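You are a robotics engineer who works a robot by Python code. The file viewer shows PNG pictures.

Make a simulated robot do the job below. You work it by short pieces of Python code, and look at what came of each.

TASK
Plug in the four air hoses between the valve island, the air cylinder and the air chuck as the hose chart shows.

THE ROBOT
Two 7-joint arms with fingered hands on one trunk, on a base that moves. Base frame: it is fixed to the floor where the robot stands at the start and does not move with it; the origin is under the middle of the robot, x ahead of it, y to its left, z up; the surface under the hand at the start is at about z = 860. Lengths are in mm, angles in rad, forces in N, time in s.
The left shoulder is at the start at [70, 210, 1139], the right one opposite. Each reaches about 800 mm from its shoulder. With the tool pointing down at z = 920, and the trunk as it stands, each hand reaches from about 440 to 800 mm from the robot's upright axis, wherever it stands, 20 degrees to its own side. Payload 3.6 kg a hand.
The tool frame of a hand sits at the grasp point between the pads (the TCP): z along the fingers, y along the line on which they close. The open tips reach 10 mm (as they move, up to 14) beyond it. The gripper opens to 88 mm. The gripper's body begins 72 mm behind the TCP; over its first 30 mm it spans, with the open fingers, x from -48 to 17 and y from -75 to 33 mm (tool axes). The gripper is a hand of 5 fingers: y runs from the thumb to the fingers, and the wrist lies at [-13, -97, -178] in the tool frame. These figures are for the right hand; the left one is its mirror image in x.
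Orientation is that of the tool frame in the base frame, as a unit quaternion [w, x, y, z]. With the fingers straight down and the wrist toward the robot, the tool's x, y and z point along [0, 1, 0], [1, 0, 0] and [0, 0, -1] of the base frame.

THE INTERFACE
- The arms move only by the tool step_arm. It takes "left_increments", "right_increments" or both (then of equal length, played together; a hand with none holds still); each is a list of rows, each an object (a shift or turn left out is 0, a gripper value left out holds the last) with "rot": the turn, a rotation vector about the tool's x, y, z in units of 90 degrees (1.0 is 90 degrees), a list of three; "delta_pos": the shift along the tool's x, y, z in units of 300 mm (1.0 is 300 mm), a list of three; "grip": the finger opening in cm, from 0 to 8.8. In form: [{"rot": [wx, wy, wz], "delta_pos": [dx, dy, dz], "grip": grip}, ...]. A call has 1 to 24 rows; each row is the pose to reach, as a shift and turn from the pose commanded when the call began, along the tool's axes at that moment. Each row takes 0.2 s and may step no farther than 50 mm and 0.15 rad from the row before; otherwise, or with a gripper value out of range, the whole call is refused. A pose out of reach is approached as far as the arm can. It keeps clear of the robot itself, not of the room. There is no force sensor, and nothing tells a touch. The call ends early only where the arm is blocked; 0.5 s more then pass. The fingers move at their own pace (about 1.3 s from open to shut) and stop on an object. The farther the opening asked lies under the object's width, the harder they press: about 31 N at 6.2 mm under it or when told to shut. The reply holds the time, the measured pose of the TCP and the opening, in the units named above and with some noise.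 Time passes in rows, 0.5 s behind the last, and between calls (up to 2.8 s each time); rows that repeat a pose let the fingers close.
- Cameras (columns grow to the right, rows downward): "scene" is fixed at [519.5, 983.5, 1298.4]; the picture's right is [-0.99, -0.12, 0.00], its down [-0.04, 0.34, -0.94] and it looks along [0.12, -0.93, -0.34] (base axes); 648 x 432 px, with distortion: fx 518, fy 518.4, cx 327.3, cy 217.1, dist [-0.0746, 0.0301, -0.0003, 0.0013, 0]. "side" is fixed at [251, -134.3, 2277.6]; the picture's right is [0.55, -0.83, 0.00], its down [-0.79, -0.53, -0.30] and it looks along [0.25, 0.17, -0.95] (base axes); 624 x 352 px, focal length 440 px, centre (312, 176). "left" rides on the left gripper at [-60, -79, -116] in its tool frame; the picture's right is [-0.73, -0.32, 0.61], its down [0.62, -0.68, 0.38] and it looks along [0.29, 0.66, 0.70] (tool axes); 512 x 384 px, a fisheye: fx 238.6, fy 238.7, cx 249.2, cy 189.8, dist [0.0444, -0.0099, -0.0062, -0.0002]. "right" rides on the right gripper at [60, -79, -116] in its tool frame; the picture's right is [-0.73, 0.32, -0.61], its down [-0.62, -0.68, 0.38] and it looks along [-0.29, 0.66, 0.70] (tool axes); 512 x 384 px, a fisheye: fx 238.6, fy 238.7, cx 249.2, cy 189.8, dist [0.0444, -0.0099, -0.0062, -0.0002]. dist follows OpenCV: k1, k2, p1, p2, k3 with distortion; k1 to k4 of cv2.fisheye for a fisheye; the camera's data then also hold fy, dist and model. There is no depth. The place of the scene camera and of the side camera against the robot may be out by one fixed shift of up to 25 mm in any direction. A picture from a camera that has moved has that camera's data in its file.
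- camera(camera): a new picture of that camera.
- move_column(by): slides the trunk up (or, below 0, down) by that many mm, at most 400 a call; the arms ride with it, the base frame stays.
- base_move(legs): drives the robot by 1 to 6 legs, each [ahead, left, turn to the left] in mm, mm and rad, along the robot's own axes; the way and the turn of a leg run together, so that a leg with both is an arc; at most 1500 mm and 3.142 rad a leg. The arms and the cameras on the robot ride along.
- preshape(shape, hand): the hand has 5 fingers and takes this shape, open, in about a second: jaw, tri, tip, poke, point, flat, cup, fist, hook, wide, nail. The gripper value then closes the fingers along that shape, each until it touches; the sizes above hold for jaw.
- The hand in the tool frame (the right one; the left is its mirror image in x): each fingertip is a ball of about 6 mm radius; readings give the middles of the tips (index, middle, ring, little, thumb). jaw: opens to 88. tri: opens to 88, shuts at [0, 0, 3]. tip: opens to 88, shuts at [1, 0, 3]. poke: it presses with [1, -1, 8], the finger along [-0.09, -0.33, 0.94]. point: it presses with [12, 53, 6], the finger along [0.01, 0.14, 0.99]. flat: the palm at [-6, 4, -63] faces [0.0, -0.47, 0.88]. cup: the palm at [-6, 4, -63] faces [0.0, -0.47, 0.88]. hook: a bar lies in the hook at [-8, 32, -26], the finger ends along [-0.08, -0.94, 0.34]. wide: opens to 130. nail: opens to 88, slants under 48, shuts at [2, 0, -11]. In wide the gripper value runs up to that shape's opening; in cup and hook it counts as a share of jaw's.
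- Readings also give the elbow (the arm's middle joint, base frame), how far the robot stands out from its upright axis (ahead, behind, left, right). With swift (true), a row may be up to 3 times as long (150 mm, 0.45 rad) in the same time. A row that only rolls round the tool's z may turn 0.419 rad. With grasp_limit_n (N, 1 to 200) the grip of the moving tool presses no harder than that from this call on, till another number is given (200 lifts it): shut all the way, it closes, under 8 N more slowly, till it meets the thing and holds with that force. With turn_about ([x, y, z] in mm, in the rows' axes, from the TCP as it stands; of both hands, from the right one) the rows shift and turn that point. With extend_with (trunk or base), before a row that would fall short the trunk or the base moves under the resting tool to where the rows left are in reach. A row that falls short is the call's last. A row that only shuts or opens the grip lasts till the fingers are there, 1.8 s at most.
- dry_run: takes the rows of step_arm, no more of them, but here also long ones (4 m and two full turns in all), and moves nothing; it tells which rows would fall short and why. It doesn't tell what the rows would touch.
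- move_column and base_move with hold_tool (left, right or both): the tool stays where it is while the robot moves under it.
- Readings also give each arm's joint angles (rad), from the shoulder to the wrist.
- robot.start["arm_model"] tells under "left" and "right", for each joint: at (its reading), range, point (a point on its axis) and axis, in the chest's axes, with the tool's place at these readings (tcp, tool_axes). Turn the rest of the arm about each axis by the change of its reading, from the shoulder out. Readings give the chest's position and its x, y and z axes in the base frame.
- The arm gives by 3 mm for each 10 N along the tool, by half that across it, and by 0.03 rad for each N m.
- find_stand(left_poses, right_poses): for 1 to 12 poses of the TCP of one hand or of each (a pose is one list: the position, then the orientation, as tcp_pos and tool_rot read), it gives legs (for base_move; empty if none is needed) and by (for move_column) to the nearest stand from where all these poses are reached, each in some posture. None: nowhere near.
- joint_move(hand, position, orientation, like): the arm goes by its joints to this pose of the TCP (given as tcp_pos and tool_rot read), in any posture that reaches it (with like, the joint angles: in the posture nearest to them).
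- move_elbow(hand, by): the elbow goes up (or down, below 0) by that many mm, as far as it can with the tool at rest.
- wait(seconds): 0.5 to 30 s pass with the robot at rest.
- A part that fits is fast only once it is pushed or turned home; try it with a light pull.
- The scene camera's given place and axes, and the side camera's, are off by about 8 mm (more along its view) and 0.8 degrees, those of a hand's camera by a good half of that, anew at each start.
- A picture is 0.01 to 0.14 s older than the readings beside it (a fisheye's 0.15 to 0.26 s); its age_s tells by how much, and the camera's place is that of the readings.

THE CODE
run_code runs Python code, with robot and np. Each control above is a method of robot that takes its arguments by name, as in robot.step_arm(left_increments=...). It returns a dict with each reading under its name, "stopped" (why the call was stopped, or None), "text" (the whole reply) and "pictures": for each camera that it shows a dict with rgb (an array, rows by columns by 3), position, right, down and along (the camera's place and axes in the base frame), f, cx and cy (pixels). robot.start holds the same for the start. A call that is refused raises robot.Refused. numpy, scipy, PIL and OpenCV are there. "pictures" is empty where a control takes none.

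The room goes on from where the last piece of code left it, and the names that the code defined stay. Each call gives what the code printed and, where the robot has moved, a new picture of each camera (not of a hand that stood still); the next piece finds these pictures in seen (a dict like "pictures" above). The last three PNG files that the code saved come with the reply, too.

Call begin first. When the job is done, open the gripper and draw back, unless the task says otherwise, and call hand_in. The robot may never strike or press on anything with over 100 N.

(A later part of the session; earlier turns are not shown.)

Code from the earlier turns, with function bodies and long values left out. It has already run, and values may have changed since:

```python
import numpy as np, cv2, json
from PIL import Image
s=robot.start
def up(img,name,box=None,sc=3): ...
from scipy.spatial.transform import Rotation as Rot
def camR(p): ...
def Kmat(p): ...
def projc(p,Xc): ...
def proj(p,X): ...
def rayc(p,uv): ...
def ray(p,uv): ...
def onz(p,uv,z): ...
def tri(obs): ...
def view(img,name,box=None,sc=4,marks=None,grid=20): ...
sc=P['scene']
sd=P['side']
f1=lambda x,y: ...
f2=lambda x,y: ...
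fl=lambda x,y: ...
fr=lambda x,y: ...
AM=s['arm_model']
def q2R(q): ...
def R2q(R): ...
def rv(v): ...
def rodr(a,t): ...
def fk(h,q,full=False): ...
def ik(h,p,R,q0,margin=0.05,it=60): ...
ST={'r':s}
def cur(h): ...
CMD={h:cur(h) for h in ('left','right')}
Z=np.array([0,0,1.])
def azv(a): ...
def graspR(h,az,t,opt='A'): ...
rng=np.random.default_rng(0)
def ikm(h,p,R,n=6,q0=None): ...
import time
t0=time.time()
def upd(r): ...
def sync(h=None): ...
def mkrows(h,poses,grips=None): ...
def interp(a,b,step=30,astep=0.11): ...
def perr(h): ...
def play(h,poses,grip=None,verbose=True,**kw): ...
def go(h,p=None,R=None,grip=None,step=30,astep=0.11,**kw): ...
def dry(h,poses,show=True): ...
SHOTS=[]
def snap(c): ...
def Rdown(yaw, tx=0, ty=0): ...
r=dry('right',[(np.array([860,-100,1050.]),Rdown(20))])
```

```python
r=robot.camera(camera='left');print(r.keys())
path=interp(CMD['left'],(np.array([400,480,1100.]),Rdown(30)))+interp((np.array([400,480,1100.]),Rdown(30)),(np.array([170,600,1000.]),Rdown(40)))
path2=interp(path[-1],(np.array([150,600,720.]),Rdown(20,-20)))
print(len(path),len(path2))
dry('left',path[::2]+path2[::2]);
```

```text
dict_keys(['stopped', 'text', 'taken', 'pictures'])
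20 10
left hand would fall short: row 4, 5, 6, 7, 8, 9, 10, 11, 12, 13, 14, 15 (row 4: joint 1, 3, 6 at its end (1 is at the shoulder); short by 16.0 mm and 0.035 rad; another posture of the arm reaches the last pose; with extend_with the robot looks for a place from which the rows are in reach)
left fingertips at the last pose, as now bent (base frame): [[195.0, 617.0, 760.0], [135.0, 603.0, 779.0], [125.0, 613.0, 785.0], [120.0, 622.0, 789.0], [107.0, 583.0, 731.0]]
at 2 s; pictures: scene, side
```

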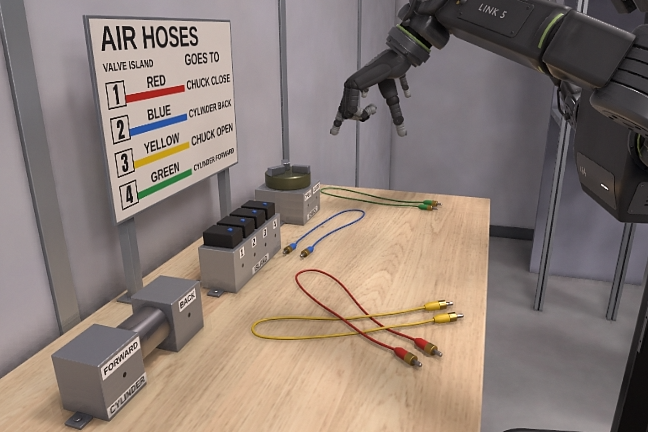

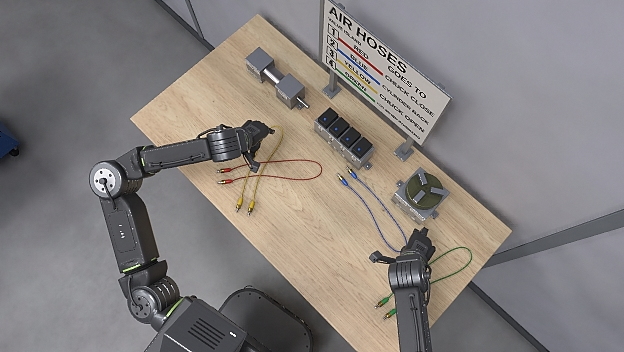

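```python
def brodr(a,t):
    K=np.array([[0,-a[2],a[1]],[a[2],0,-a[0]],[-a[1],a[0],0]])
    return np.eye(3)+np.sin(t)[:,None,None]*K+(1-np.cos(t))[:,None,None]*(K@K)
def bfk(h,Q):
    m=AM[h];N=len(Q);R=np.tile(np.eye(3),(N,1,1));t=np.zeros((N,3));pts=[];axs=[]
    for i in range(7):
        pts.append(R@m['point'][i]+t);axs.append(R@m['axis'][i])
        Ri=brodr(m['axis'][i],Q[:,i]-m['at'][i]);ti=m['point'][i]-Ri@m['point'][i]
        t=np.einsum('nij,nj->ni',R,ti)+t;R=R@Ri
    return R@m['tcp']+t,R@m['tool_axes'].T,np.stack(pts,1),np.stack(axs,1)
def bik(h,p,R,N=150,margin=0.03,it=40,Q=None):
    m=AM[h];lo=m['range'][:,0]+margin;hi=m['range'][:,1]-margin
    if Q is None: Q=rng.uniform(lo,hi,(N,7))
    for _ in range(it):
        pp,RR,pts,axs=bfk(h,Q)
        e=np.c_[(p-pp)/300,Rot.from_matrix(R@RR.transpose(0,2,1)).as_rotvec()]
        J=np.concatenate([np.cross(axs,pp[:,None]-pts)/300,axs],2).transpose(0,2,1)
        act=np.ones((len(Q),7))
        for _2 in range(2):
            Ja=J*act[:,None,:];dq=np.einsum('nij,ni->nj',Ja,np.linalg.solve(Ja@Ja.transpose(0,2,1)+1e-3*np.eye(6),e[...,None])[...,0])
            act*=~(((Q<=lo+1e-6)&(dq<0))|((Q>=hi-1e-6)&(dq>0)))
        dq*=np.minimum(1,0.5/np.maximum(np.abs(dq).max(1),1e-9))[:,None];Q=np.clip(Q+dq,lo,hi)
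    ok=np.linalg.norm(e,axis=1)<3e-3
    return Q[ok],pts[ok]
def marg(h,Q): m=AM[h];return np.minimum(Q-m['range'][:,0],m['range'][:,1]-Q).min(-1)
q=AM['right']['at'];print(fk('left',q),fk('right',q))
def fam(h,p,R,top=4):
    Q,pts=bik(h,np.array(p,float),R)
    if len(Q)==0: print('   none');return
    mg=marg(h,Q);o=np.argsort(-mg);kept=[]
    for i in o:
        if all(np.abs(Q[i]-Q[j]).max()>1.2 for j in kept):
            kept.append(i);print('   ',Q[i],'m %.2f'%mg[i],'elbow',pts[i,3].round())
        if len(kept)>=top:break
for p,az,t in [((580,-250,-330),0,15),((580,-100,-330),0,15),((580,-100,-330),20,15),((550,-150,-300),90,15),((450,-150,-370),135,15),((450,-150,-370),165,15),((450,-150,-370),200,15)]:
    print(p,az,t);fam('right',p,graspR('right',az,t))
```

```text
(array([521.88, 243.92,  19.51]), array([[ 0.,  1.,  0.],
       [ 1., -0.,  0.],
       [ 0.,  0., -1.]])) (array([ 521.8, -244.1,   19.5]), array([[-0.,  1.,  0.],
       [ 1.,  0.,  0.],
       [ 0.,  0., -1.]]))
(580, -250, -330) 0 15
    [ 1.73  0.38 -2.41  1.45  1.29 -1.29  2.84] m 0.12 elbow [ 359. -306.   27.]
    [ 1.72  0.4  -2.38  1.45 -1.87  1.32 -0.31] m 0.10 elbow [ 358. -310.   23.]
(580, -100, -330) 0 15
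    [ 1.72 -0.07 -2.48  1.21 -1.52  1.31 -0.25] m 0.08 elbow [ 372. -172.   25.]
    [ 1.69 -0.02 -2.4   1.21  1.54 -1.37  2.9 ] m 0.04 elbow [ 374. -183.   16.]
(580, -100, -330) 20 15
    [ 1.73  0.09 -2.39  1.43 -1.86  1.25 -0.35] m 0.17 elbow [ 374. -217.   29.]
    [ 1.69  0.13 -2.31  1.43  1.22 -1.31  2.77] m 0.11 elbow [ 374. -229.   17.]
(550, -150, -300) 90 15
    [ 1.42  0.87 -1.81  1.84  0.78 -0.79  1.43] m 0.62 elbow [ 283. -427.  -38.]
    [ 1.62  0.82 -2.06  1.84 -2.37  0.69 -1.56] m 0.49 elbow [ 295. -418.   -3.]
    [ 0.68  0.73 -0.82  1.84 -2.48  1.16 -2.22] m 0.25 elbow [ 236. -399. -175.]
    [ 0.52  0.57 -0.56  1.84  0.57 -1.29  0.74] m 0.13 elbow [ 221. -364. -218.]
(450, -150, -370) 135 15
    [ 0.83  0.99 -1.29  1.83  1.38 -0.69 -0.02] m 0.69 elbow [ 215. -451. -123.]
    [ 0.23  0.57 -0.34  1.83 -2.08  1.28  2.87] m 0.13 elbow [ 154. -366. -251.]
    [ 1.73  0.78 -2.51  1.83  2.2  -0.07 -0.37] m 0.05 elbow [ 299. -413.   15.]
    [ 1.7   0.8  -2.47  1.83 -1.17  0.1   2.97] m 0.04 elbow [ 294. -418.    9.]
(450, -150, -370) 165 15
    [ 1.34  0.85 -1.89  1.58  2.17 -0.74 -0.92] m 0.67 elbow [ 283. -422.  -60.]
    [ 1.33  0.85 -1.89  1.58 -0.97  0.74  2.22] m 0.67 elbow [ 283. -422.  -60.]
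    [ 0.54  0.67 -0.68  1.58  1.46 -1.35 -0.75] m 0.07 elbow [ 218. -386. -203.]
    [ 0.54  0.66 -0.67  1.58 -1.69  1.35  2.39] m 0.06 elbow [ 217. -385. -205.]
(450, -150, -370) 200 15
    [ 1.49  0.57 -2.15  1.3  -0.65  1.09  1.58] m 0.32 elbow [ 337. -355.  -36.]
    [ 1.48  0.58 -2.12  1.3   2.46 -1.1  -1.54] m 0.31 elbow [ 335. -357.  -40.]
at 2 s; pictures: none, as the robot has not moved
```

```python
t0=time.time()
def best(h,p,R,N=24):
    seeds=np.array([[1.6,0.5,-2.1,1.5,1.2,-1.1,2.3],[1.3,0.9,-1.7,1.5,0.8,-0.8,1.4]])
    Q0=seeds[rng.integers(0,2,N)]+rng.normal(0,0.45,(N,7))
    Q,pts=bik(h,np.array(p,float),R,Q=Q0,it=22)
    if len(Q)==0: return -1,None
    mg=marg(h,Q);i=np.argmax(mg);return mg[i],Q[i]
for D in (580,):
  for dz in (-250,-350):
    for t in (15,30):
        print('D',D,'dz',dz,'t',t,'cols L=-600..0')
        for psi in (0,15,30,45,60):
            Rz=rv([0,0,np.radians(psi)])
            print('  psi',psi,' '.join('%5.2f'%best('right',Rz@np.array([D,Lx,dz]),graspR('right',psi,t))[0] for Lx in range(-600,1,100)))
print(time.time()-t0)
```

```text
D 580 dz -250 t 15 cols L=-600..0
  psi 0  0.35  0.19  0.14  0.10  0.09  0.03 -1.00
  psi 15  0.42  0.27  0.21  0.15  0.09 -1.00 -1.00
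  psi 30 -1.00 -1.00  0.24  0.14 -1.00 -1.00 -1.00
  psi 45 -1.00 -1.00 -1.00 -1.00 -1.00 -1.00 -1.00
  psi 60 -1.00 -1.00 -1.00 -1.00 -1.00 -1.00 -1.00
D 580 dz -250 t 30 cols L=-600..0
  psi 0  0.47  0.30  0.15 -1.00 -1.00 -1.00 -1.00
  psi 15  0.54  0.36  0.24  0.11  0.03 -1.00 -1.00
  psi 30 -1.00  0.44  0.33  0.26  0.08 -1.00 -1.00
  psi 45 -1.00 -1.00 -1.00 -1.00 -1.00 -1.00 -1.00
  psi 60 -1.00 -1.00 -1.00 -1.00 -1.00 -1.00 -1.00
D 580 dz -350 t 15 cols L=-600..0
  psi 0  0.52  0.34  0.22  0.16  0.11  0.09 -1.00
  psi 15 -1.00  0.40  0.27  0.20  0.10 -1.00 -1.00
  psi 30 -1.00 -1.00 -1.00  0.08 -1.00 -1.00 -1.00
  psi 45 -1.00 -1.00 -1.00 -1.00 -1.00 -1.00 -1.00
  psi 60 -1.00 -1.00 -1.00 -1.00 -1.00 -1.00 -1.00
D 580 dz -350 t 30 cols L=-600..0
  psi 0  0.63  0.35  0.13 -1.00 -1.00 -1.00 -1.00
  psi 15  0.63  0.46  0.26  0.12 -1.00 -1.00 -1.00
  psi 30 -1.00  0.44  0.40  0.25  0.07 -1.00 -1.00
  psi 45 -1.00 -1.00 -1.00 -1.00 -1.00 -1.00 -1.00
  psi 60 -1.00 -1.00 -1.00 -1.00 -1.00 -1.00 -1.00
4.010054588317871
at 2 s; pictures: none, as the robot has not moved
```

```python
def chest():
    r=ST['r'];return np.array(r['chest position'],float),np.array(r['chest axes'],float).T
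def tochest(p,R):
    c,C=chest();return C.T@(np.array(p,float)-c),C.T@R
def bestw(h,p,R,N=40):
    pc,Rc=tochest(p,R);return best(h,pc,Rc,N)
def jm(h,p,R,like=None):
    if like is None:
        mg,like=bestw(h,p,R);print('margin',round(mg,2),like)
        assert like is not None
    r=upd(robot.joint_move(hand=h,position=[float(x) for x in p],orientation=R2q(R),like=[float(x) for x in like]))
    CMD[h]=(np.array(p,float),R);e,w=perr(h)
    print(h,'jm',r['stopped'],cur(h)[0],e,np.degrees(w),np.array(r[h+'_joint angles']))
print(bestw('left',(200,620,760),Rdown(20,-20)))
jm('left',(300,600,1080),Rdown(20,-10))
pa=interp(CMD['left'],(np.array([200,620,1000.]),Rdown(20,-20)));pa+=interp(pa[-1],(np.array([200,620,720.]),Rdown(10,-20)))
r=dry('left',pa)
```

```text
(np.float64(0.17212575753105375), array([ 1.8 ,  2.39, -2.39,  1.67, -0.05,  0.17,  1.22]))
margin 0.36 [ 1.51  2.2  -1.23  1.94  1.62 -1.02  0.13]
left jm None [ 301.8  599.7 1079.1] [ 1.8 -0.3 -0.9] [-0.21 -0.01  0.18] [ 1.5   2.21 -1.22  1.94  1.62 -1.01  0.13]
left hand would fall short: row 5, 6, 7, 8, 9, 10, 11, 12, 13, 14, 15 (row 5: joint 2 at its end (1 is at the shoulder); short by 8.0 mm and 0.017 rad; another posture of the arm reaches the last pose; with extend_with the robot looks for a place from which the rows are in reach)
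left fingertips at the last pose, as now bent (base frame): [[246.0, 627.0, 735.0], [183.0, 625.0, 756.0], [175.0, 637.0, 761.0], [172.0, 645.0, 767.0], [154.0, 612.0, 702.0]]
at 5 s; pictures: scene, left, side
```

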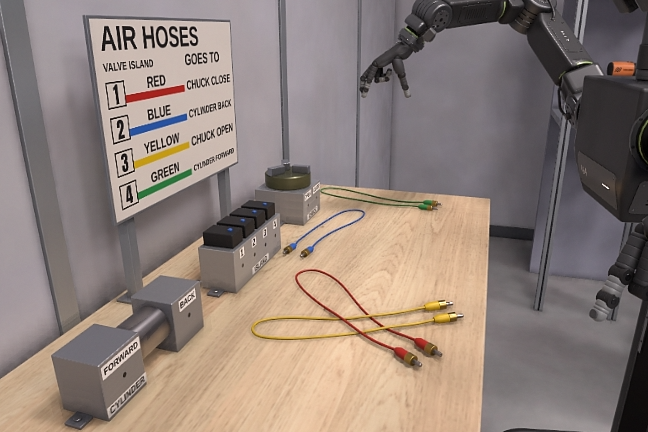

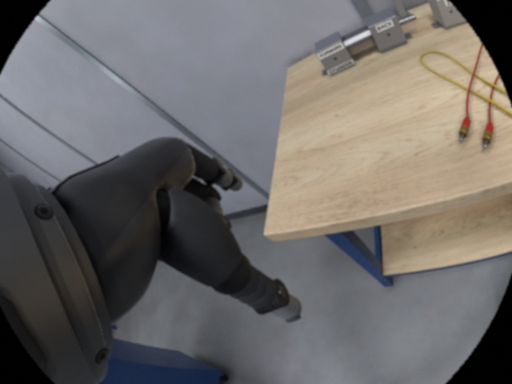

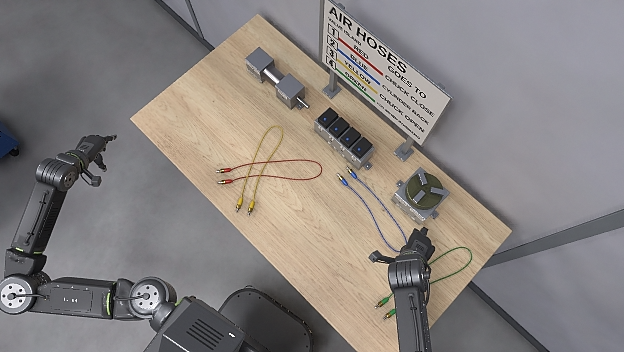

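```python
pA=snap('left')
print('foot',onz(pA,(389,286),0),'corner',onz(pA,(263,236),860),'trolley',onz(pA,(224,380),0))
go('left',(300,560,980),Rdown(-5,-15))
pB=snap('left')
view(pA['rgb'],'a.png',(240,150,512,330),4);view(pB['rgb'],'b.png',None,2)
```

```text
foot [494.75 690.11  -0.  ] corner [441.92 766.21 860.  ] trolley [  33.35 1726.66    0.  ]
left at [300.1 560.  978.7] err [ 0.1  0.  -1.3] [ 0.08 -0.05  0.02] open 87.0 q [ 1.74  2.28 -1.66  1.95  1.93 -0.83 -0.58]
at 6 s; pictures: scene, left, side, a.png, b.png
```

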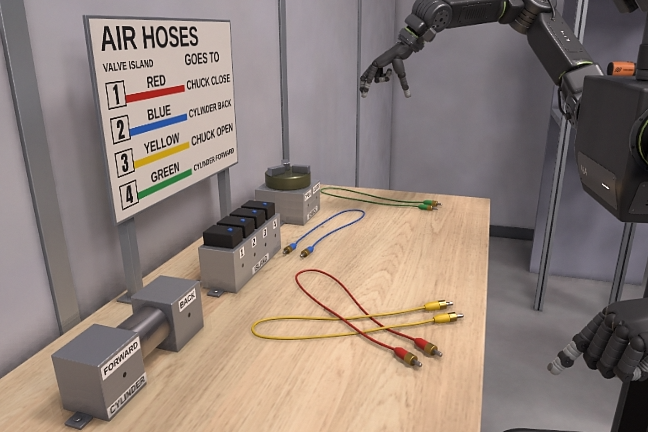

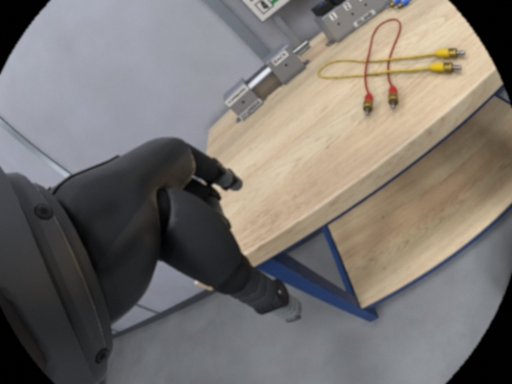

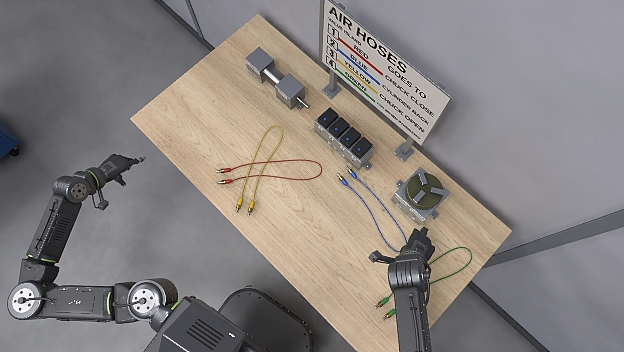

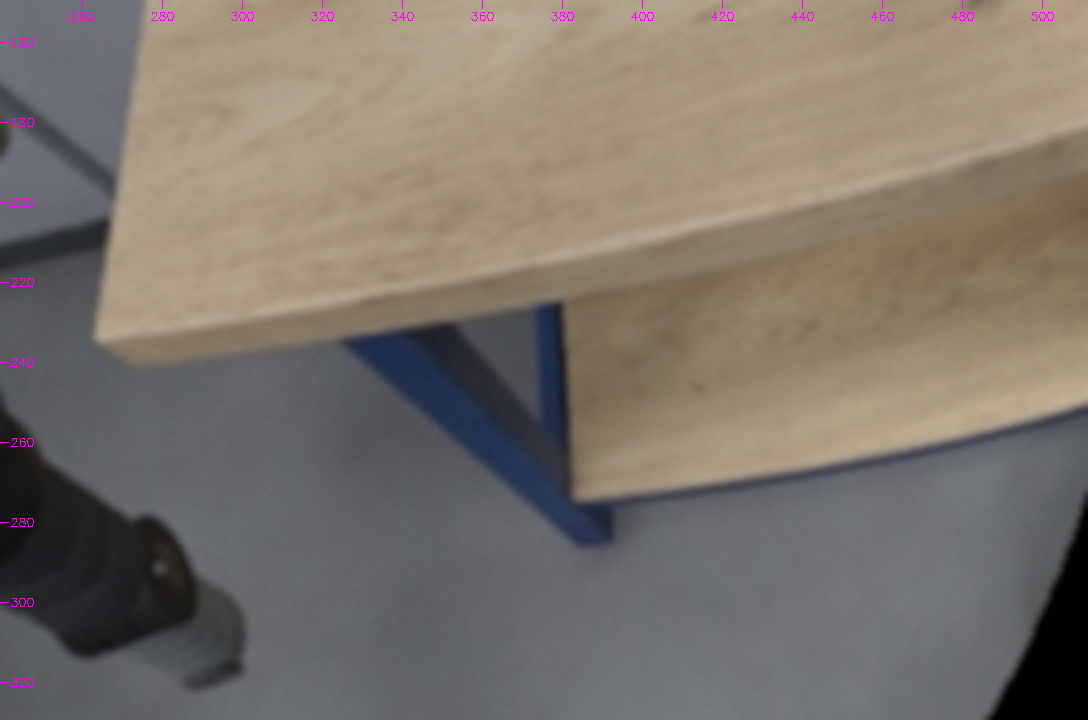

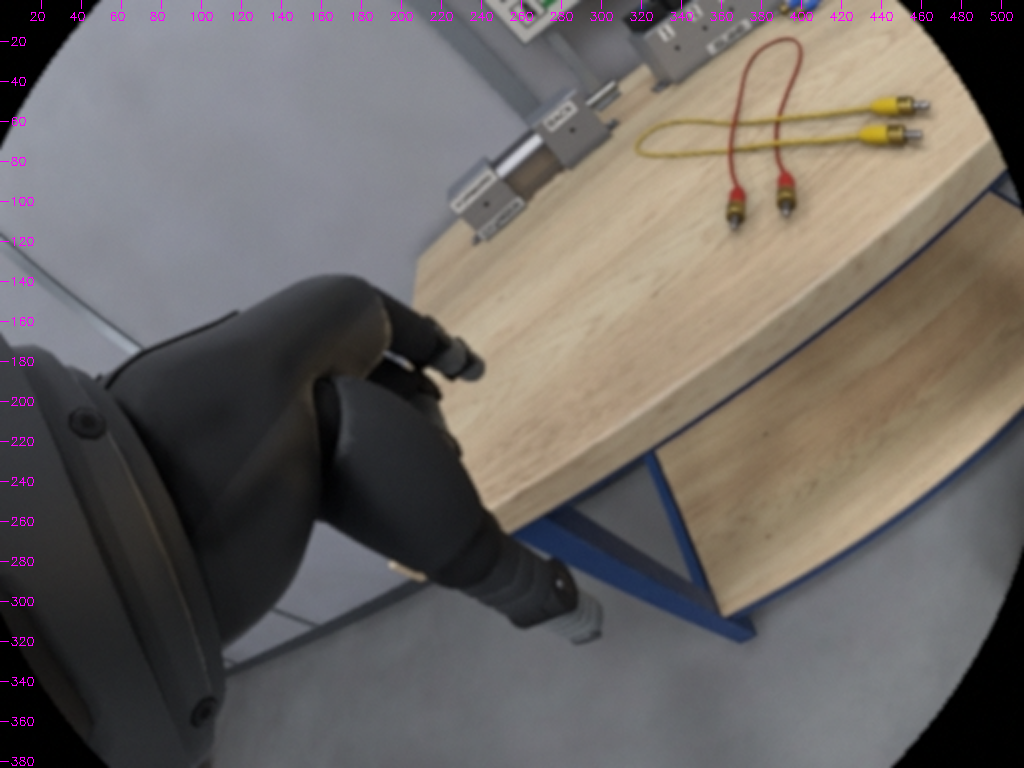

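```python
print('shelf corner',tri([(pA,(382.5,274.5)),(pB,(361,307))]))
print('foot',tri([(pA,(392,285)),(pB,(377,317))]),onz(pB,(377,317),0),onz(pB,(370,321),0))
U=azv(-9.6);V=np.cross(Z,U)
for n,X in [('corner',np.array([442,766,860])),('edge',np.array([326,107,860])),('i1',np.array([758,177,906])),('foot',onz(pB,(370,321),0)),('shelf',tri([(pA,(382.5,274.5)),(pB,(361,307))])[0])]: print(n,X@U,X@V)
view(seen['side']['rgb'],'a.png',(140,260,340,352),6)
for z in (150,250): print(z,[onz(sd,a,z)[:2].round() for a in [(219,312),(232,293),(250,286),(280,302),(306,325),(313,340)]])
print(robot.find_stand(right_poses=[[692,-231,906]+R2q(graspR('right',-9.6,15))])['text'])
```

```text
shelf corner (array([484.11, 661.34, 271.51]), [array([ 0.8, -0.6]), array([-0.6,  0.9])])
foot (array([488.13, 667.36,  41.01]), [array([ 0.4, -0.5]), array([-0.2,  0.6])]) [501.99 671.58   0.  ] [505.83 706.3    0.  ]
corner 308.0653884006289 828.984750444524
edge 303.5904521863617 159.86818739599337
i1 717.8669279306927 300.9320085722849
foot 380.9601210953442 780.764833698804
shelf 367.0380397327773 732.8148356791714
150 [array([ 29., 234.]), array([131., 235.]), array([203., 184.]), array([222.,  25.]), array([ 204., -132.]), array([ 168., -195.])]
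250 [array([ 40., 217.]), array([136., 218.]), array([205., 169.]), array([223.,  17.]), array([ 206., -133.]), array([ 172., -192.])]
legs: [[75.0, 0.0, 0.0], [0.0, 0.0, 0.262]]
by: 0.0
at 6 s; pictures: scene, side, a.png
```

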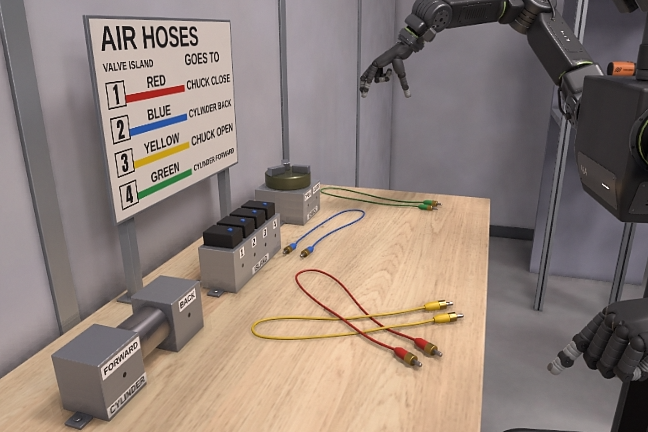

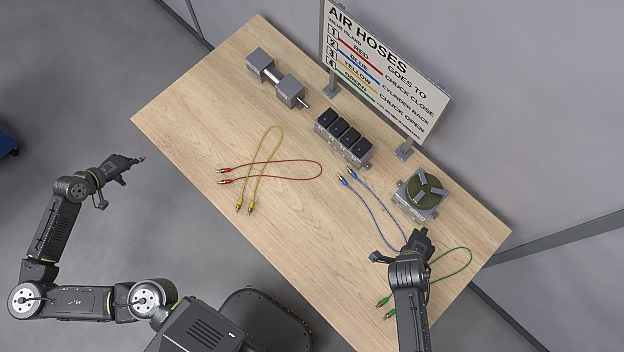

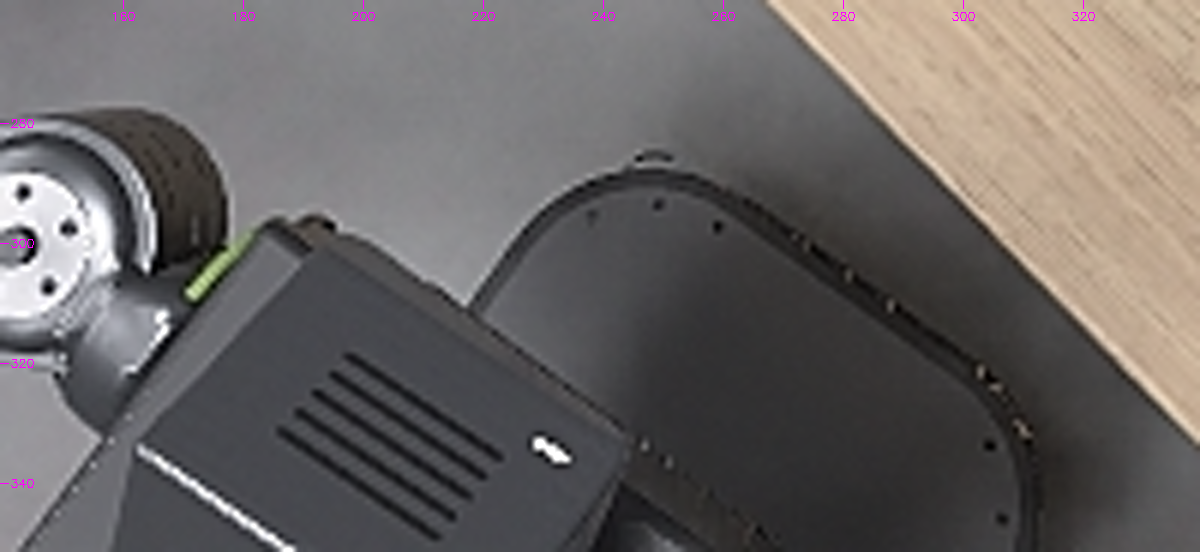

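```python
def best2(h,p,R,N=40):
    seeds=np.array([[1.6,0.5,-2.1,1.5,1.2,-1.1,2.3],[1.3,0.9,-1.7,1.5,0.8,-0.8,1.4],[1.3,0.9,-1.7,1.5,1.5,-0.7,-0.5],[1.0,0.9,-1.2,1.2,0.5,-0.5,0.]])
    Q0=seeds[rng.integers(0,4,N)]+rng.normal(0,0.45,(N,7))
    Q,pts=bik(h,np.array(p,float),R,Q=Q0,it=25)
    if len(Q)==0: return -1,None
    mg=marg(h,Q);i=np.argmax(mg);return mg[i],Q[i]
best=best2
Dd=645-35
for opt,ts in (('A',(15,25,35)),('B',(35,45))):
  for dz in (-150,-250):
    for t in ts:
        print(opt,'dz',dz,'t',t,'cols L=-600..200')
        for psi in (-20,-10,0,10):
            Rz=rv([0,0,np.radians(psi)])
            print('  psi %3d'%psi,' '.join('%5.2f'%best('right',Rz@np.array([Dd,Lx,dz]),graspR('right',psi,t,opt))[0] for Lx in range(-600,201,100)))
```

```text
A dz -150 t 15 cols L=-600..200
  psi -20  0.63  0.21  0.25  0.04  0.04 -1.00 -1.00 -1.00 -1.00
  psi -10  0.32  0.33  0.14  0.03 -1.00 -1.00 -1.00 -1.00 -1.00
  psi   0  0.27  0.14  0.09  0.06  0.05 -1.00 -1.00 -1.00 -1.00
  psi  10  0.32  0.21  0.14  0.10  0.06 -1.00 -1.00 -1.00 -1.00
A dz -150 t 25 cols L=-600..200
  psi -20  0.50  0.19  0.26  0.16 -1.00 -1.00 -1.00 -1.00 -1.00
  psi -10  0.49  0.21  0.10  0.03 -1.00  0.03 -1.00 -1.00 -1.00
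  psi   0  0.33  0.22  0.12  0.09  0.08  0.07 -1.00 -1.00 -1.00
  psi  10  0.39  0.28  0.19  0.15  0.12  0.05 -1.00 -1.00 -1.00
A dz -150 t 35 cols L=-600..200
  psi -20  0.57  0.40  0.19  0.04 -1.00 -1.00 -1.00 -1.00 -1.00
  psi -10  0.50  0.40  0.20  0.03 -1.00 -1.00  0.03 -1.00 -1.00
  psi   0  0.43  0.29  0.15  0.07  0.03 -1.00  0.03 -1.00 -1.00
  psi  10  0.47  0.30  0.23  0.14  0.05  0.03 -1.00 -1.00 -1.00
A dz -250 t 15 cols L=-600..200
  psi -20  0.49  0.13  0.12  0.16  0.03 -1.00 -1.00 -1.00 -1.00
  psi -10  0.37  0.32  0.11  0.07  0.06  0.05 -1.00 -1.00 -1.00
  psi   0  0.40  0.26  0.17  0.12  0.09  0.05 -1.00 -1.00 -1.00
  psi  10  0.25  0.29  0.21  0.16  0.12  0.04 -1.00 -1.00 -1.00
A dz -250 t 25 cols L=-600..200
  psi -20  0.67  0.24  0.16  0.05 -1.00 -1.00 -1.00 -1.00 -1.00
  psi -10  0.65  0.33  0.18  0.06  0.05 -1.00 -1.00 -1.00 -1.00
  psi   0  0.49  0.31  0.20  0.14  0.05 -1.00  0.03 -1.00 -1.00
  psi  10  0.51  0.35  0.25  0.18  0.15  0.07 -1.00 -1.00 -1.00
A dz -250 t 35 cols L=-600..200
  psi -20  0.63  0.37  0.14  0.10  0.03 -1.00 -1.00 -1.00 -1.00
  psi -10  0.55  0.30  0.21  0.09  0.03  0.04 -1.00 -1.00 -1.00
  psi   0  0.57  0.35  0.15  0.07  0.04 -1.00 -1.00 -1.00 -1.00
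  psi  10  0.60  0.34  0.22  0.08 -1.00 -1.00 -1.00 -1.00 -1.00
B dz -150 t 35 cols L=-600..200
  psi -20 -1.00  0.13  0.39  0.60  0.64  0.56  0.59  0.73  0.70
  psi -10 -1.00  0.10  0.52  0.59  0.72  0.70  0.76  0.76  0.58
  psi   0 -1.00  0.05  0.43  0.58  0.71  0.76  0.80  0.63  0.29
  psi  10 -1.00 -1.00  0.38  0.55  0.71  0.75  0.64  0.35 -1.00
B dz -150 t 45 cols L=-600..200
  psi -20 -1.00  0.27  0.63  0.73  0.54  0.46  0.49  0.63  0.70
  psi -10 -1.00  0.30  0.54  0.75  0.65  0.59  0.65  0.77  0.60
  psi   0 -1.00  0.27  0.51  0.78  0.80  0.76  0.83  0.67  0.34
  psi  10 -1.00  0.11  0.56  0.76  0.85  0.89  0.69  0.40  0.05
B dz -250 t 35 cols L=-600..200
  psi -20 -1.00  0.18  0.58  0.85  0.70  0.62  0.65  0.79  0.77
  psi -10 -1.00  0.18  0.54  0.70  0.81  0.76  0.81  0.83  0.56
  psi   0 -1.00 -1.00  0.50  0.68  0.86  0.89  0.87  0.61  0.27
  psi  10 -1.00 -1.00  0.47  0.61  0.81  0.85  0.62  0.33 -1.00
B dz -250 t 45 cols L=-600..200
  psi -20 -1.00  0.32  0.71  0.81  0.61  0.53  0.56  0.71  0.73
  psi -10 -1.00  0.34  0.69  0.87  0.72  0.67  0.72  0.78  0.59
  psi   0 -1.00  0.29  0.68  0.88  0.87  0.83  0.90  0.64  0.32
  psi  10 -1.00 -1.00  0.63  0.86  0.96  0.89  0.67  0.38 -1.00
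at 6 s; pictures: none, as the robot has not moved
```

```python
go('left',(300,560,1100),Rdown(0,0))
go('right',(480,-290,1170),Rdown(0))
jm('right',(480,-250,1150),Rdown(30))
jm('left',(500,250,1120),Rdown(-30))
def base_to(u,v,head=-9.6):
    x,y,hd=ST['r']['robot x, y, heading'];T=u*U+v*V
    d=rv([0,0,-hd])@np.array([T[0]-x,T[1]-y,0]);dh=np.radians(head)-hd
    legs=[]
    if abs(dh)>0.012:
        legs.append([0,0,float(dh)]);d=rv([0,0,-dh])@d
    legs.append([float(d[0]),float(d[1]),0])
    r=upd(robot.base_move(legs=legs));sync()
    x,y,hd=r['robot x, y, heading'];print('base',r['stopped'],'U,V',np.array([x,y,0])@U,np.array([x,y,0])@V,np.degrees(hd),'chest',r['chest position'],'out',r['stands out'])
    return r
base_to(20,150)
print(ST['r']['text'])
```

```text
left at [ 302.7  559.4 1101.7] err [ 2.7 -0.6  1.7] [ 0.   -0.   -0.16] open 87.0 q [ 1.38  2.1  -1.04  1.84  1.9  -1.26 -0.21]
right at [ 481.1 -286.8 1170.3] err [1.1 3.2 0.3] [ 0.08 -0.24  0.08] open 86.4 q [-0.19  2.2   0.54  1.94  1.85 -1.06  0.71]
margin 0.36 [-0.29  2.2   0.55  1.89  2.16 -0.9   0.07]
right jm None [ 479.9 -250.2 1151.1] [-0.1 -0.2  1.1] [-0.2   0.11 -0.1 ] [-0.27  2.19  0.55  1.91  2.15 -0.91  0.08]
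margin 0.37 [ 2.45  1.1  -2.15  1.88  1.87 -1.04  0.19]
left jm None [ 500.1  249.7 1120.1] [ 0.1 -0.3  0.1] [-0.1  -0.06  0.  ] [ 2.36  1.13 -2.02  1.9   1.82 -1.1   0.22]
base None U,V 17.30704022199427 159.11450706567982 -9.568395178684748 chest [48.9, 151.6, 1140.0] out [552.0, 267.0, 549.0, 530.0]
clock: 15.7
left_tcp_pos: [580.1, 317.0, 1120.4]
left_tool_rot: [0.0, 0.904, 0.428, 0.0]
left_opening: 87.0
left_shape: tip
left_fingertips: [[-0.9, 49.1, 1.5], [8.3, -3.2, -39.5], [20.8, -5.7, -46.4], [29.4, -5.3, -52.0], [-0.1, -50.5, 0.8]]
left_joint angles: [2.358, 1.131, -2.019, 1.895, 1.824, -1.1, 0.22]
left_elbow: [311.3, 591.5, 1239.7]
right_tcp_pos: [479.9, -174.6, 1151.6]
right_tool_rot: [0.001, 0.57, 0.822, -0.001]
right_opening: 86.4
right_shape: tri
right_fingertips: [[7.0, 49.2, 1.9], [-7.1, 49.4, 2.4], [-21.5, -6.1, -45.3], [-29.9, -7.5, -52.0], [0.8, -50.2, 0.9]]
right_joint angles: [-0.264, 2.192, 0.536, 1.915, 2.147, -0.906, 0.082]
right_elbow: [113.5, -319.1, 1317.1]
trunk travel left (down, up): [-676.0, 264.0]
robot x, y, heading: [43.6, 154.0, -0.167]
stands out: [552.0, 267.0, 549.0, 530.0]
chest position: [48.9, 151.6, 1140.0]
chest axes: [[0.9868, -0.1617, -0.0021], [0.1617, 0.9868, 0.0005], [0.002, -0.0008, 1.0]]
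at 16 s; pictures: scene, right, left, side
```

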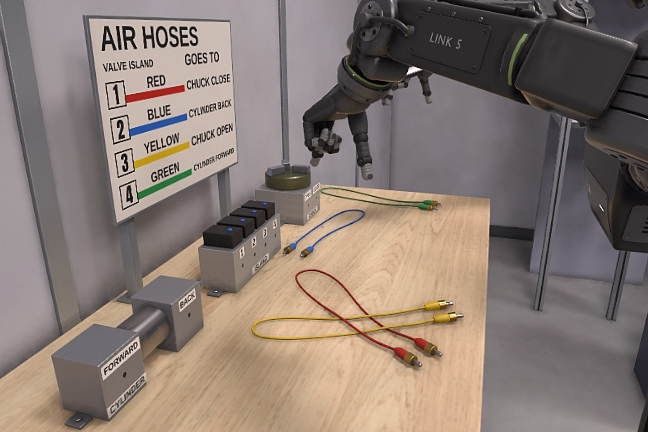

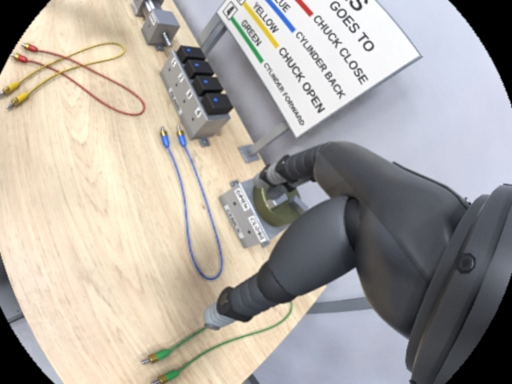

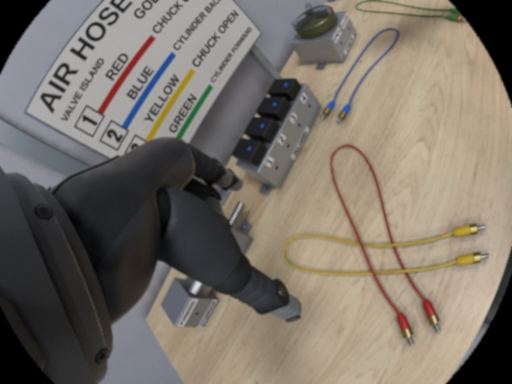

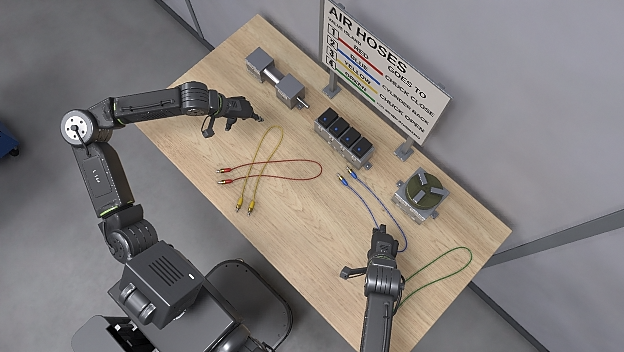

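```python
def best3(h,p,R,N=60):
    seeds=np.array([[1.6,0.5,-2.1,1.5,1.2,-1.1,2.3],[1.3,0.9,-1.7,1.5,0.8,-0.8,1.4],[1.3,0.9,-1.7,1.5,1.5,-0.7,-0.5],[2.0,1.0,-2.,1.8,1.5,-0.9,0.4]])
    Q0=seeds[rng.integers(0,4,N)]+rng.normal(0,0.4,(N,7))
    Q,pts=bik(h,np.array(p,float),R,Q=Q0,it=25)
    k=(Q[:,0]>0.3)&(Q[:,2]<-0.3)&(Q[:,5]<0.1)&(Q[:,4]>-0.5)
    Q=Q[k]
    if len(Q)==0: return -1,None
    mg=marg(h,Q);i=np.argmax(mg);return mg[i],Q[i]
best=best3
def W(u,v,z): return u*U+v*V+z*Z
def TV(X): X=np.array(X);return np.array([X@U,X@V,X[2]])
AZ=-9.6
jm('right',W(520,0,1100),Rdown(AZ+45))
r=upd(robot.wait(seconds=1));print(perr('right'),perr('left'))
```

```text
margin 0.49 [ 2.31  0.93 -2.05  1.9   1.94 -0.92  0.1 ]
right jm None [ 512.9  -86.3 1099.6] [ 0.18  0.42 -0.4 ] [ 0.21  0.15 -0.17] [ 2.23  0.96 -1.96  1.92  1.89 -0.97  0.13]
(array([ 0.18,  0.32, -0.6 ]), array([ 0.,  0., -0.])) (array([ 1.1, -0.5, -0.7]), array([0., 0., 0.]))
at 20 s; pictures: scene, right, side
```

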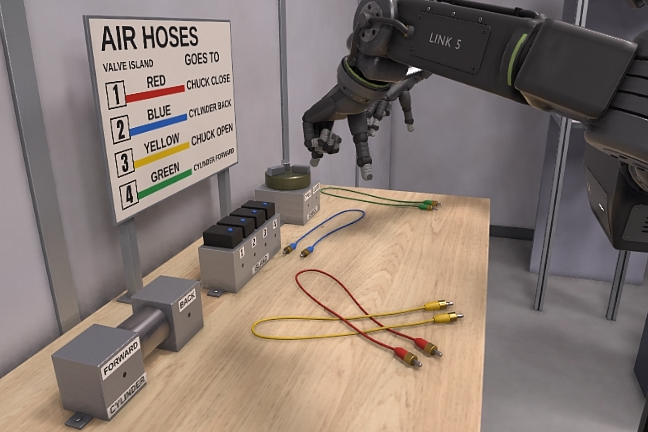

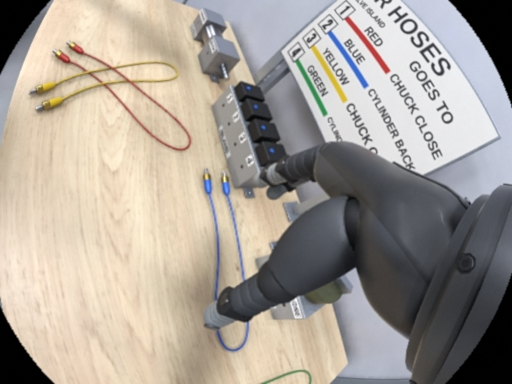

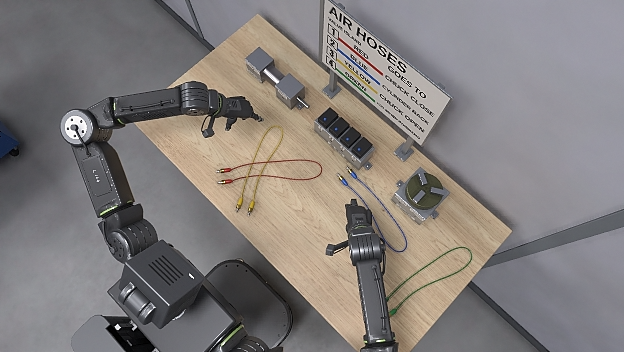

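```python
go('right',W(520,60,1040),Rdown(AZ+15),grip=16)
go('left',W(540,330,1040),Rdown(AZ-30,-25),grip=16)
r=upd(robot.wait(seconds=1));print(r['left_fingertips'],r['right_fingertips'],r['left_opening'],r['right_opening'])
a=snap('left');b=snap('right')
view(a['rgb'],'a.png',None,2.5);view(b['rgb'],'b.png',None,2.5)
```

```text
right at [ 521.9  -27.8 1039.5] err [-0.82 -0.24 -0.5 ] [ 0.09 -0.24 -0.13] open 18.5 q [ 2.27  0.7  -2.11  2.09  1.37 -0.96  1.21]
left at [ 588.2  237.8 1039.6] err [ 0.73  2.48 -0.4 ] [ 0.01 -0.09  0.07] open 20.2 q [ 2.05  1.2  -2.04  2.22  0.89 -0.56  0.94]
[[-0.2, 14.4, 3.0], [7.3, -2.3, -39.0], [20.8, -5.7, -46.4], [31.1, -7.0, -51.8], [0.6, -14.7, 2.1]] [[7.5, 14.2, 3.7], [-6.5, 13.6, 3.0], [-21.7, -6.3, -46.3], [-31.0, -6.8, -52.3], [0.3, -13.5, 3.1]] 17.0 14.3
at 24 s; pictures: scene, right, left, side, a.png, b.png
```

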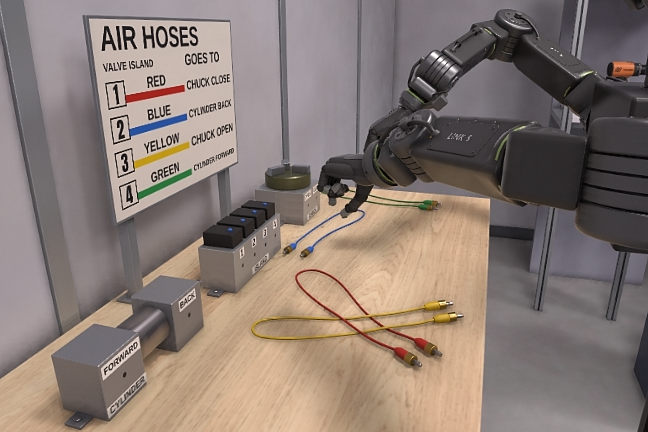

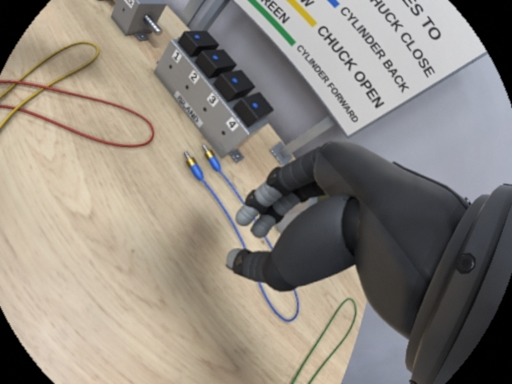

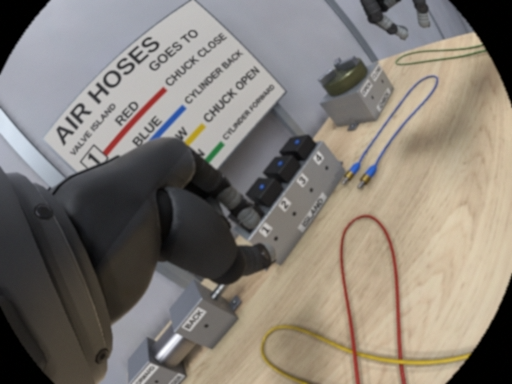

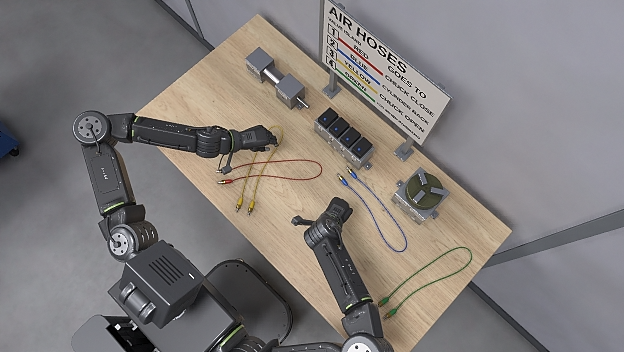

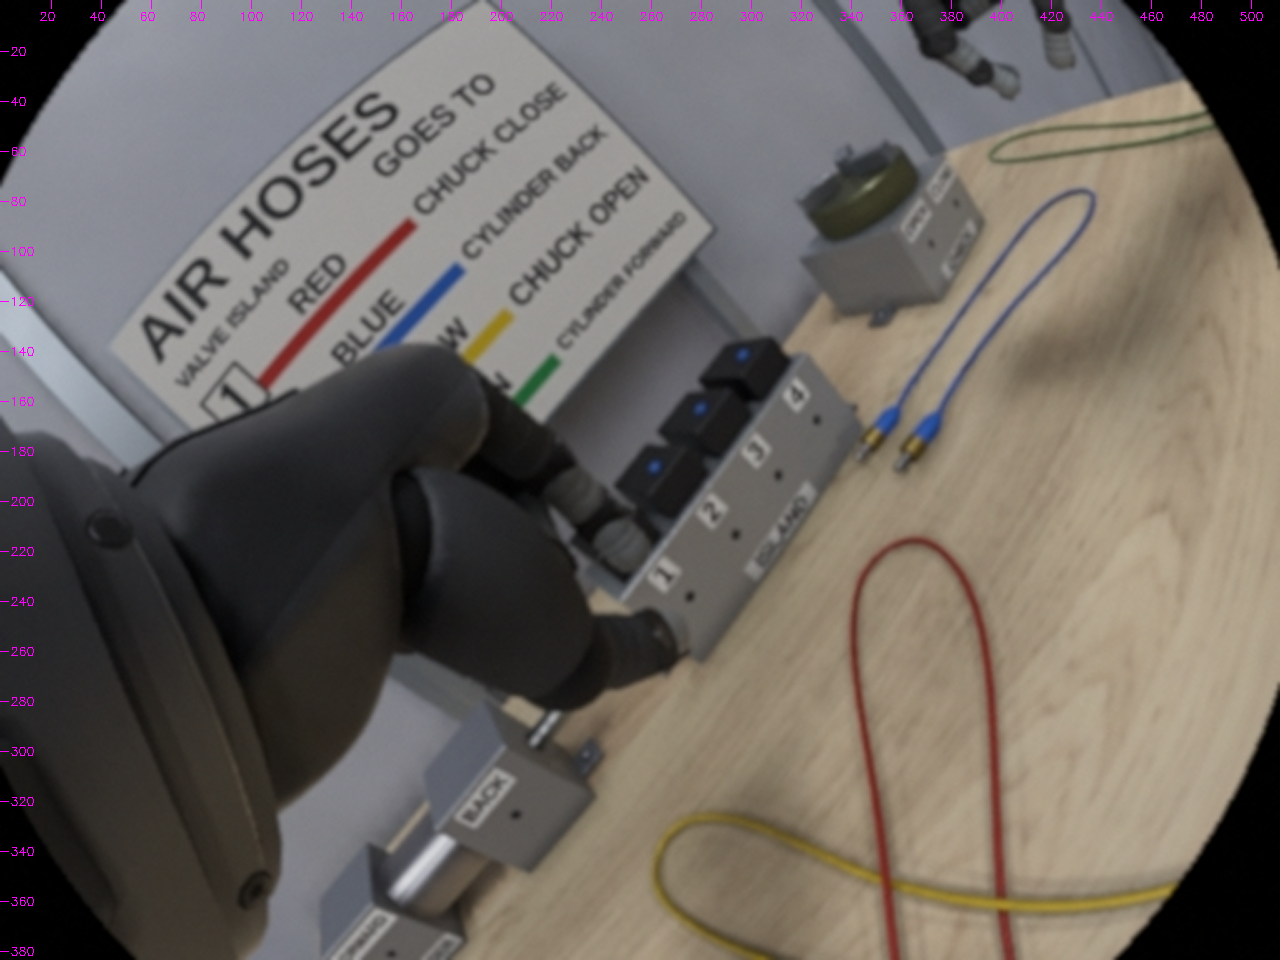

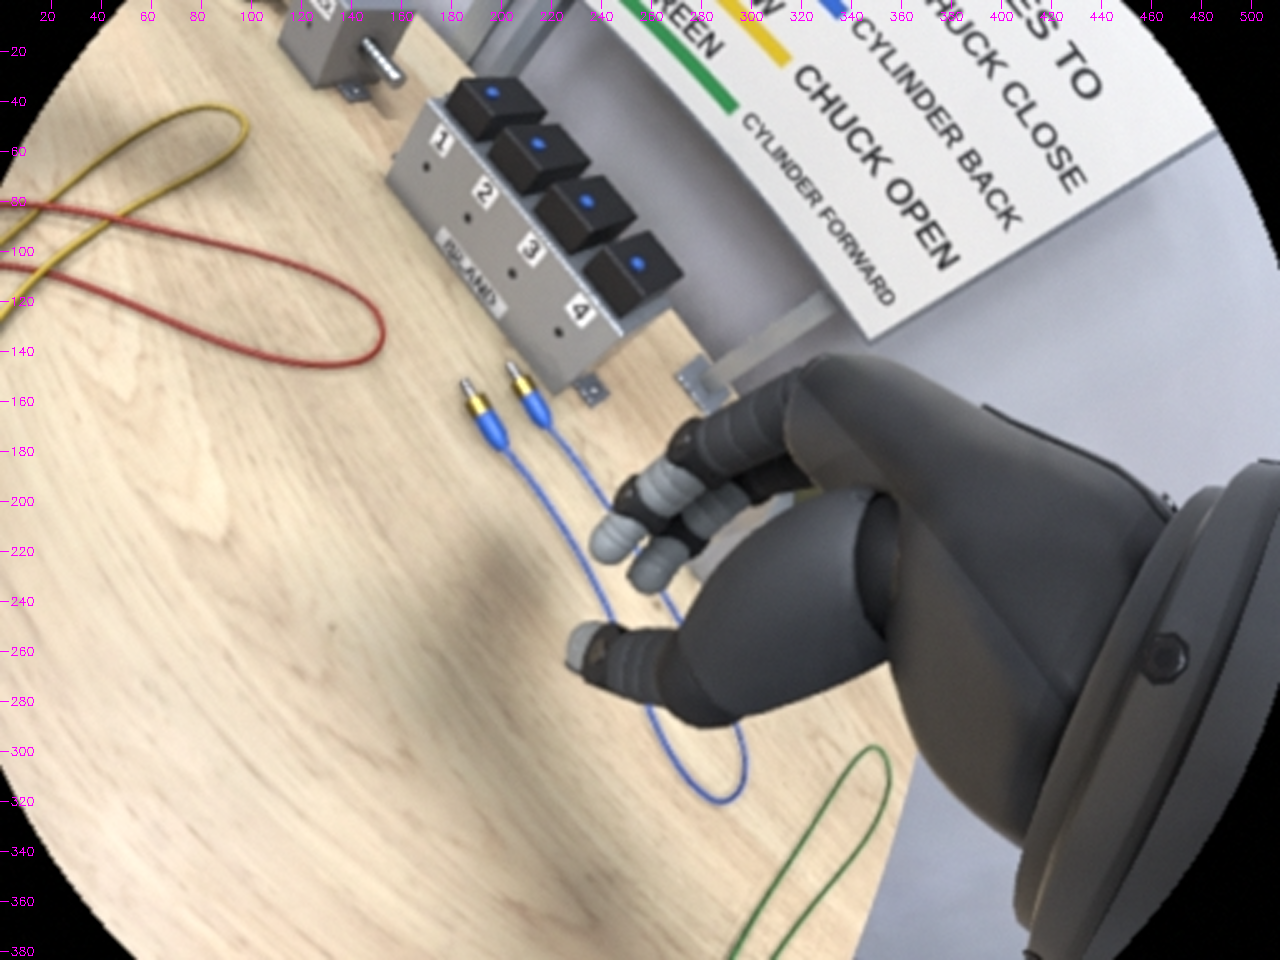

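```python
go('left',W(480,560,1100),Rdown(AZ-10))
CAL={'right':[],'left':[]}
def trygo(h,p,R,grip=None,**kw):
    pa=interp(CMD[h],(np.array(p,float),R),**kw)
    k=int(np.ceil(len(pa)/24));sub=pa[::-1][::k][::-1]
    r=dry(h,sub,False)
    if 'every row is in reach' not in r['text']:
        print('SKIP',TV(p),r['text'].split('\n')[0]);return False
    return play(h,pa,grip)
def settle(t=0.6): return upd(robot.wait(seconds=t))
def calshot(h):
    settle();p=snap(h);CAL[h].append(p);print('   settled err',perr(h)[0],np.degrees(perr(h)[1]))
poses=[(W(520,60,1040),Rdown(AZ+15)),(W(600,60,990),Rdown(AZ+15,-15)),(W(620,130,970),Rdown(AZ+10,-25,0)),(W(600,150,970),Rdown(AZ+30,-10,-25)),(W(590,170,990),Rdown(AZ+55,-10,-20)),(W(560,60,1000),Rdown(AZ+10,-35,10)),
 (W(610,-40,980),Rdown(AZ-10,-20,0)),(W(620,-130,970),Rdown(AZ+5,-20,0)),(W(600,-170,990),Rdown(AZ+25,-10,-10)),(W(580,-160,1000),Rdown(AZ-20,-20,20))]
for p,R in poses:
    if trygo('right',p,R): calshot('right')
def sheet(ps,name,cols=4,sc=0.75,marks=None):
    ims=[cv2.resize(p['rgb'],None,fx=sc,fy=sc,interpolation=cv2.INTER_AREA) for p in ps]
    for im,p in zip(ims,ps): cv2.putText(im,str(p['id']),(5,20),0,.6,(255,255,0),2)
    while len(ims)%cols: ims.append(np.zeros_like(ims[0]))
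    Image.fromarray(np.vstack([np.hstack(ims[i:i+cols]) for i in range(0,len(ims),cols)])).save(name)
sheet(CAL['right'],'a.png')
```

```text
left at [ 566.   472.8 1098.9] err [-0.67  0.69 -1.1 ] [-0.55  0.18 -0.19] open 17.2 q [ 2.35  1.51 -1.93  1.9   1.62 -1.32  0.23]
right at [ 521.6  -27.8 1039.7] err [-1.12 -0.24 -0.3 ] [ 0.17 -0.15  0.03] open 14.3 q [ 2.27  0.7  -2.11  2.09  1.38 -0.96  1.2 ]
   settled err [-1.12 -0.24 -0.3 ] [ 0.17 -0.15  0.03]
right at [603.4 -41.6 990.5] err [ 1.8 -0.7  0.5] [-0.16  0.27  0.06] open 14.4 q [ 2.02  0.68 -2.14  1.96  0.81 -0.81  1.46]
   settled err [ 1.7 -0.5  0.5] [-0.06  0.18 -0.01]
right at [632.4  26.5 970.5] err [-0.6   1.72  0.5 ] [-0.09  0.01 -0.  ] open 14.4 q [ 1.83  0.47 -2.05  1.89  0.47 -1.05  1.78]
   settled err [ 0.2   2.02 -0.6 ] [-0.1  -0.16  0.07]
right at [616.7  47.6 971.4] err [ 0.09 -0.24  1.4 ] [-0.27  0.12 -0.17] open 14.4 q [ 2.02  0.25 -2.16  1.81  0.85 -1.03  1.3 ]
   settled err [ 0.09 -0.34  1.4 ] [-0.25  0.12 -0.26]
right at [610.2  69.4 990. ] err [0.11 0.17 0.  ] [-0.15 -0.11  0.01] open 14.4 q [ 2.07  0.38 -2.18  1.83  0.94 -0.56  0.92]
   settled err [ 0.11 -0.13 -0.1 ] [-0.1  -0.    0.01]
right at [562.3 -34.2 999.5] err [ 0.14  0.03 -0.5 ] [ 0.02  0.01 -0.06] open 14.4 q [ 1.67  0.95 -1.87  2.27  0.13 -0.98  1.77]
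   settled err [ 0.14  0.43 -0.6 ] [ 0.02  0.01 -0.06]
right at [ 595.  -140.8  979.2] err [ 0.21  0.37 -0.8 ] [-0.07 -0.14  0.17] open 14.4 q [ 1.78  0.88 -1.93  2.03  0.57 -1.22  1.63]
   settled err [ 0.21  0.47 -0.8 ] [-0.07 -0.14  0.17]
right at [ 590.  -231.9  970.2] err [ 0.36 -0.32  0.2 ] [ 0.31 -0.06  0.05] open 14.4 q [ 1.8   1.17 -1.97  1.91  0.68 -0.68  1.17]
   settled err [ 0.46 -0.22  0.2 ] [ 0.32 -0.07 -0.04]
right at [ 563.9 -265.8  989.9] err [ 0.65  1.88 -0.1 ] [-0.04 -0.32  0.16] open 14.4 q [ 2.    1.23 -2.08  1.82  1.31 -0.65  0.27]
   settled err [ 0.75  1.88 -0.1 ] [-0.04 -0.32  0.16]
right at [ 547.3 -255.1  999.5] err [ 2.11 -0.61 -0.5 ] [ 0.09  0.3  -0.11] open 14.4 q [ 1.82  1.37 -1.92  2.1   0.61 -0.81  1.58]
   settled err [ 2.21 -0.51 -0.3 ] [-0.03  0.24 -0.04]
at 47 s; pictures: scene, right, left, side, a.png
```

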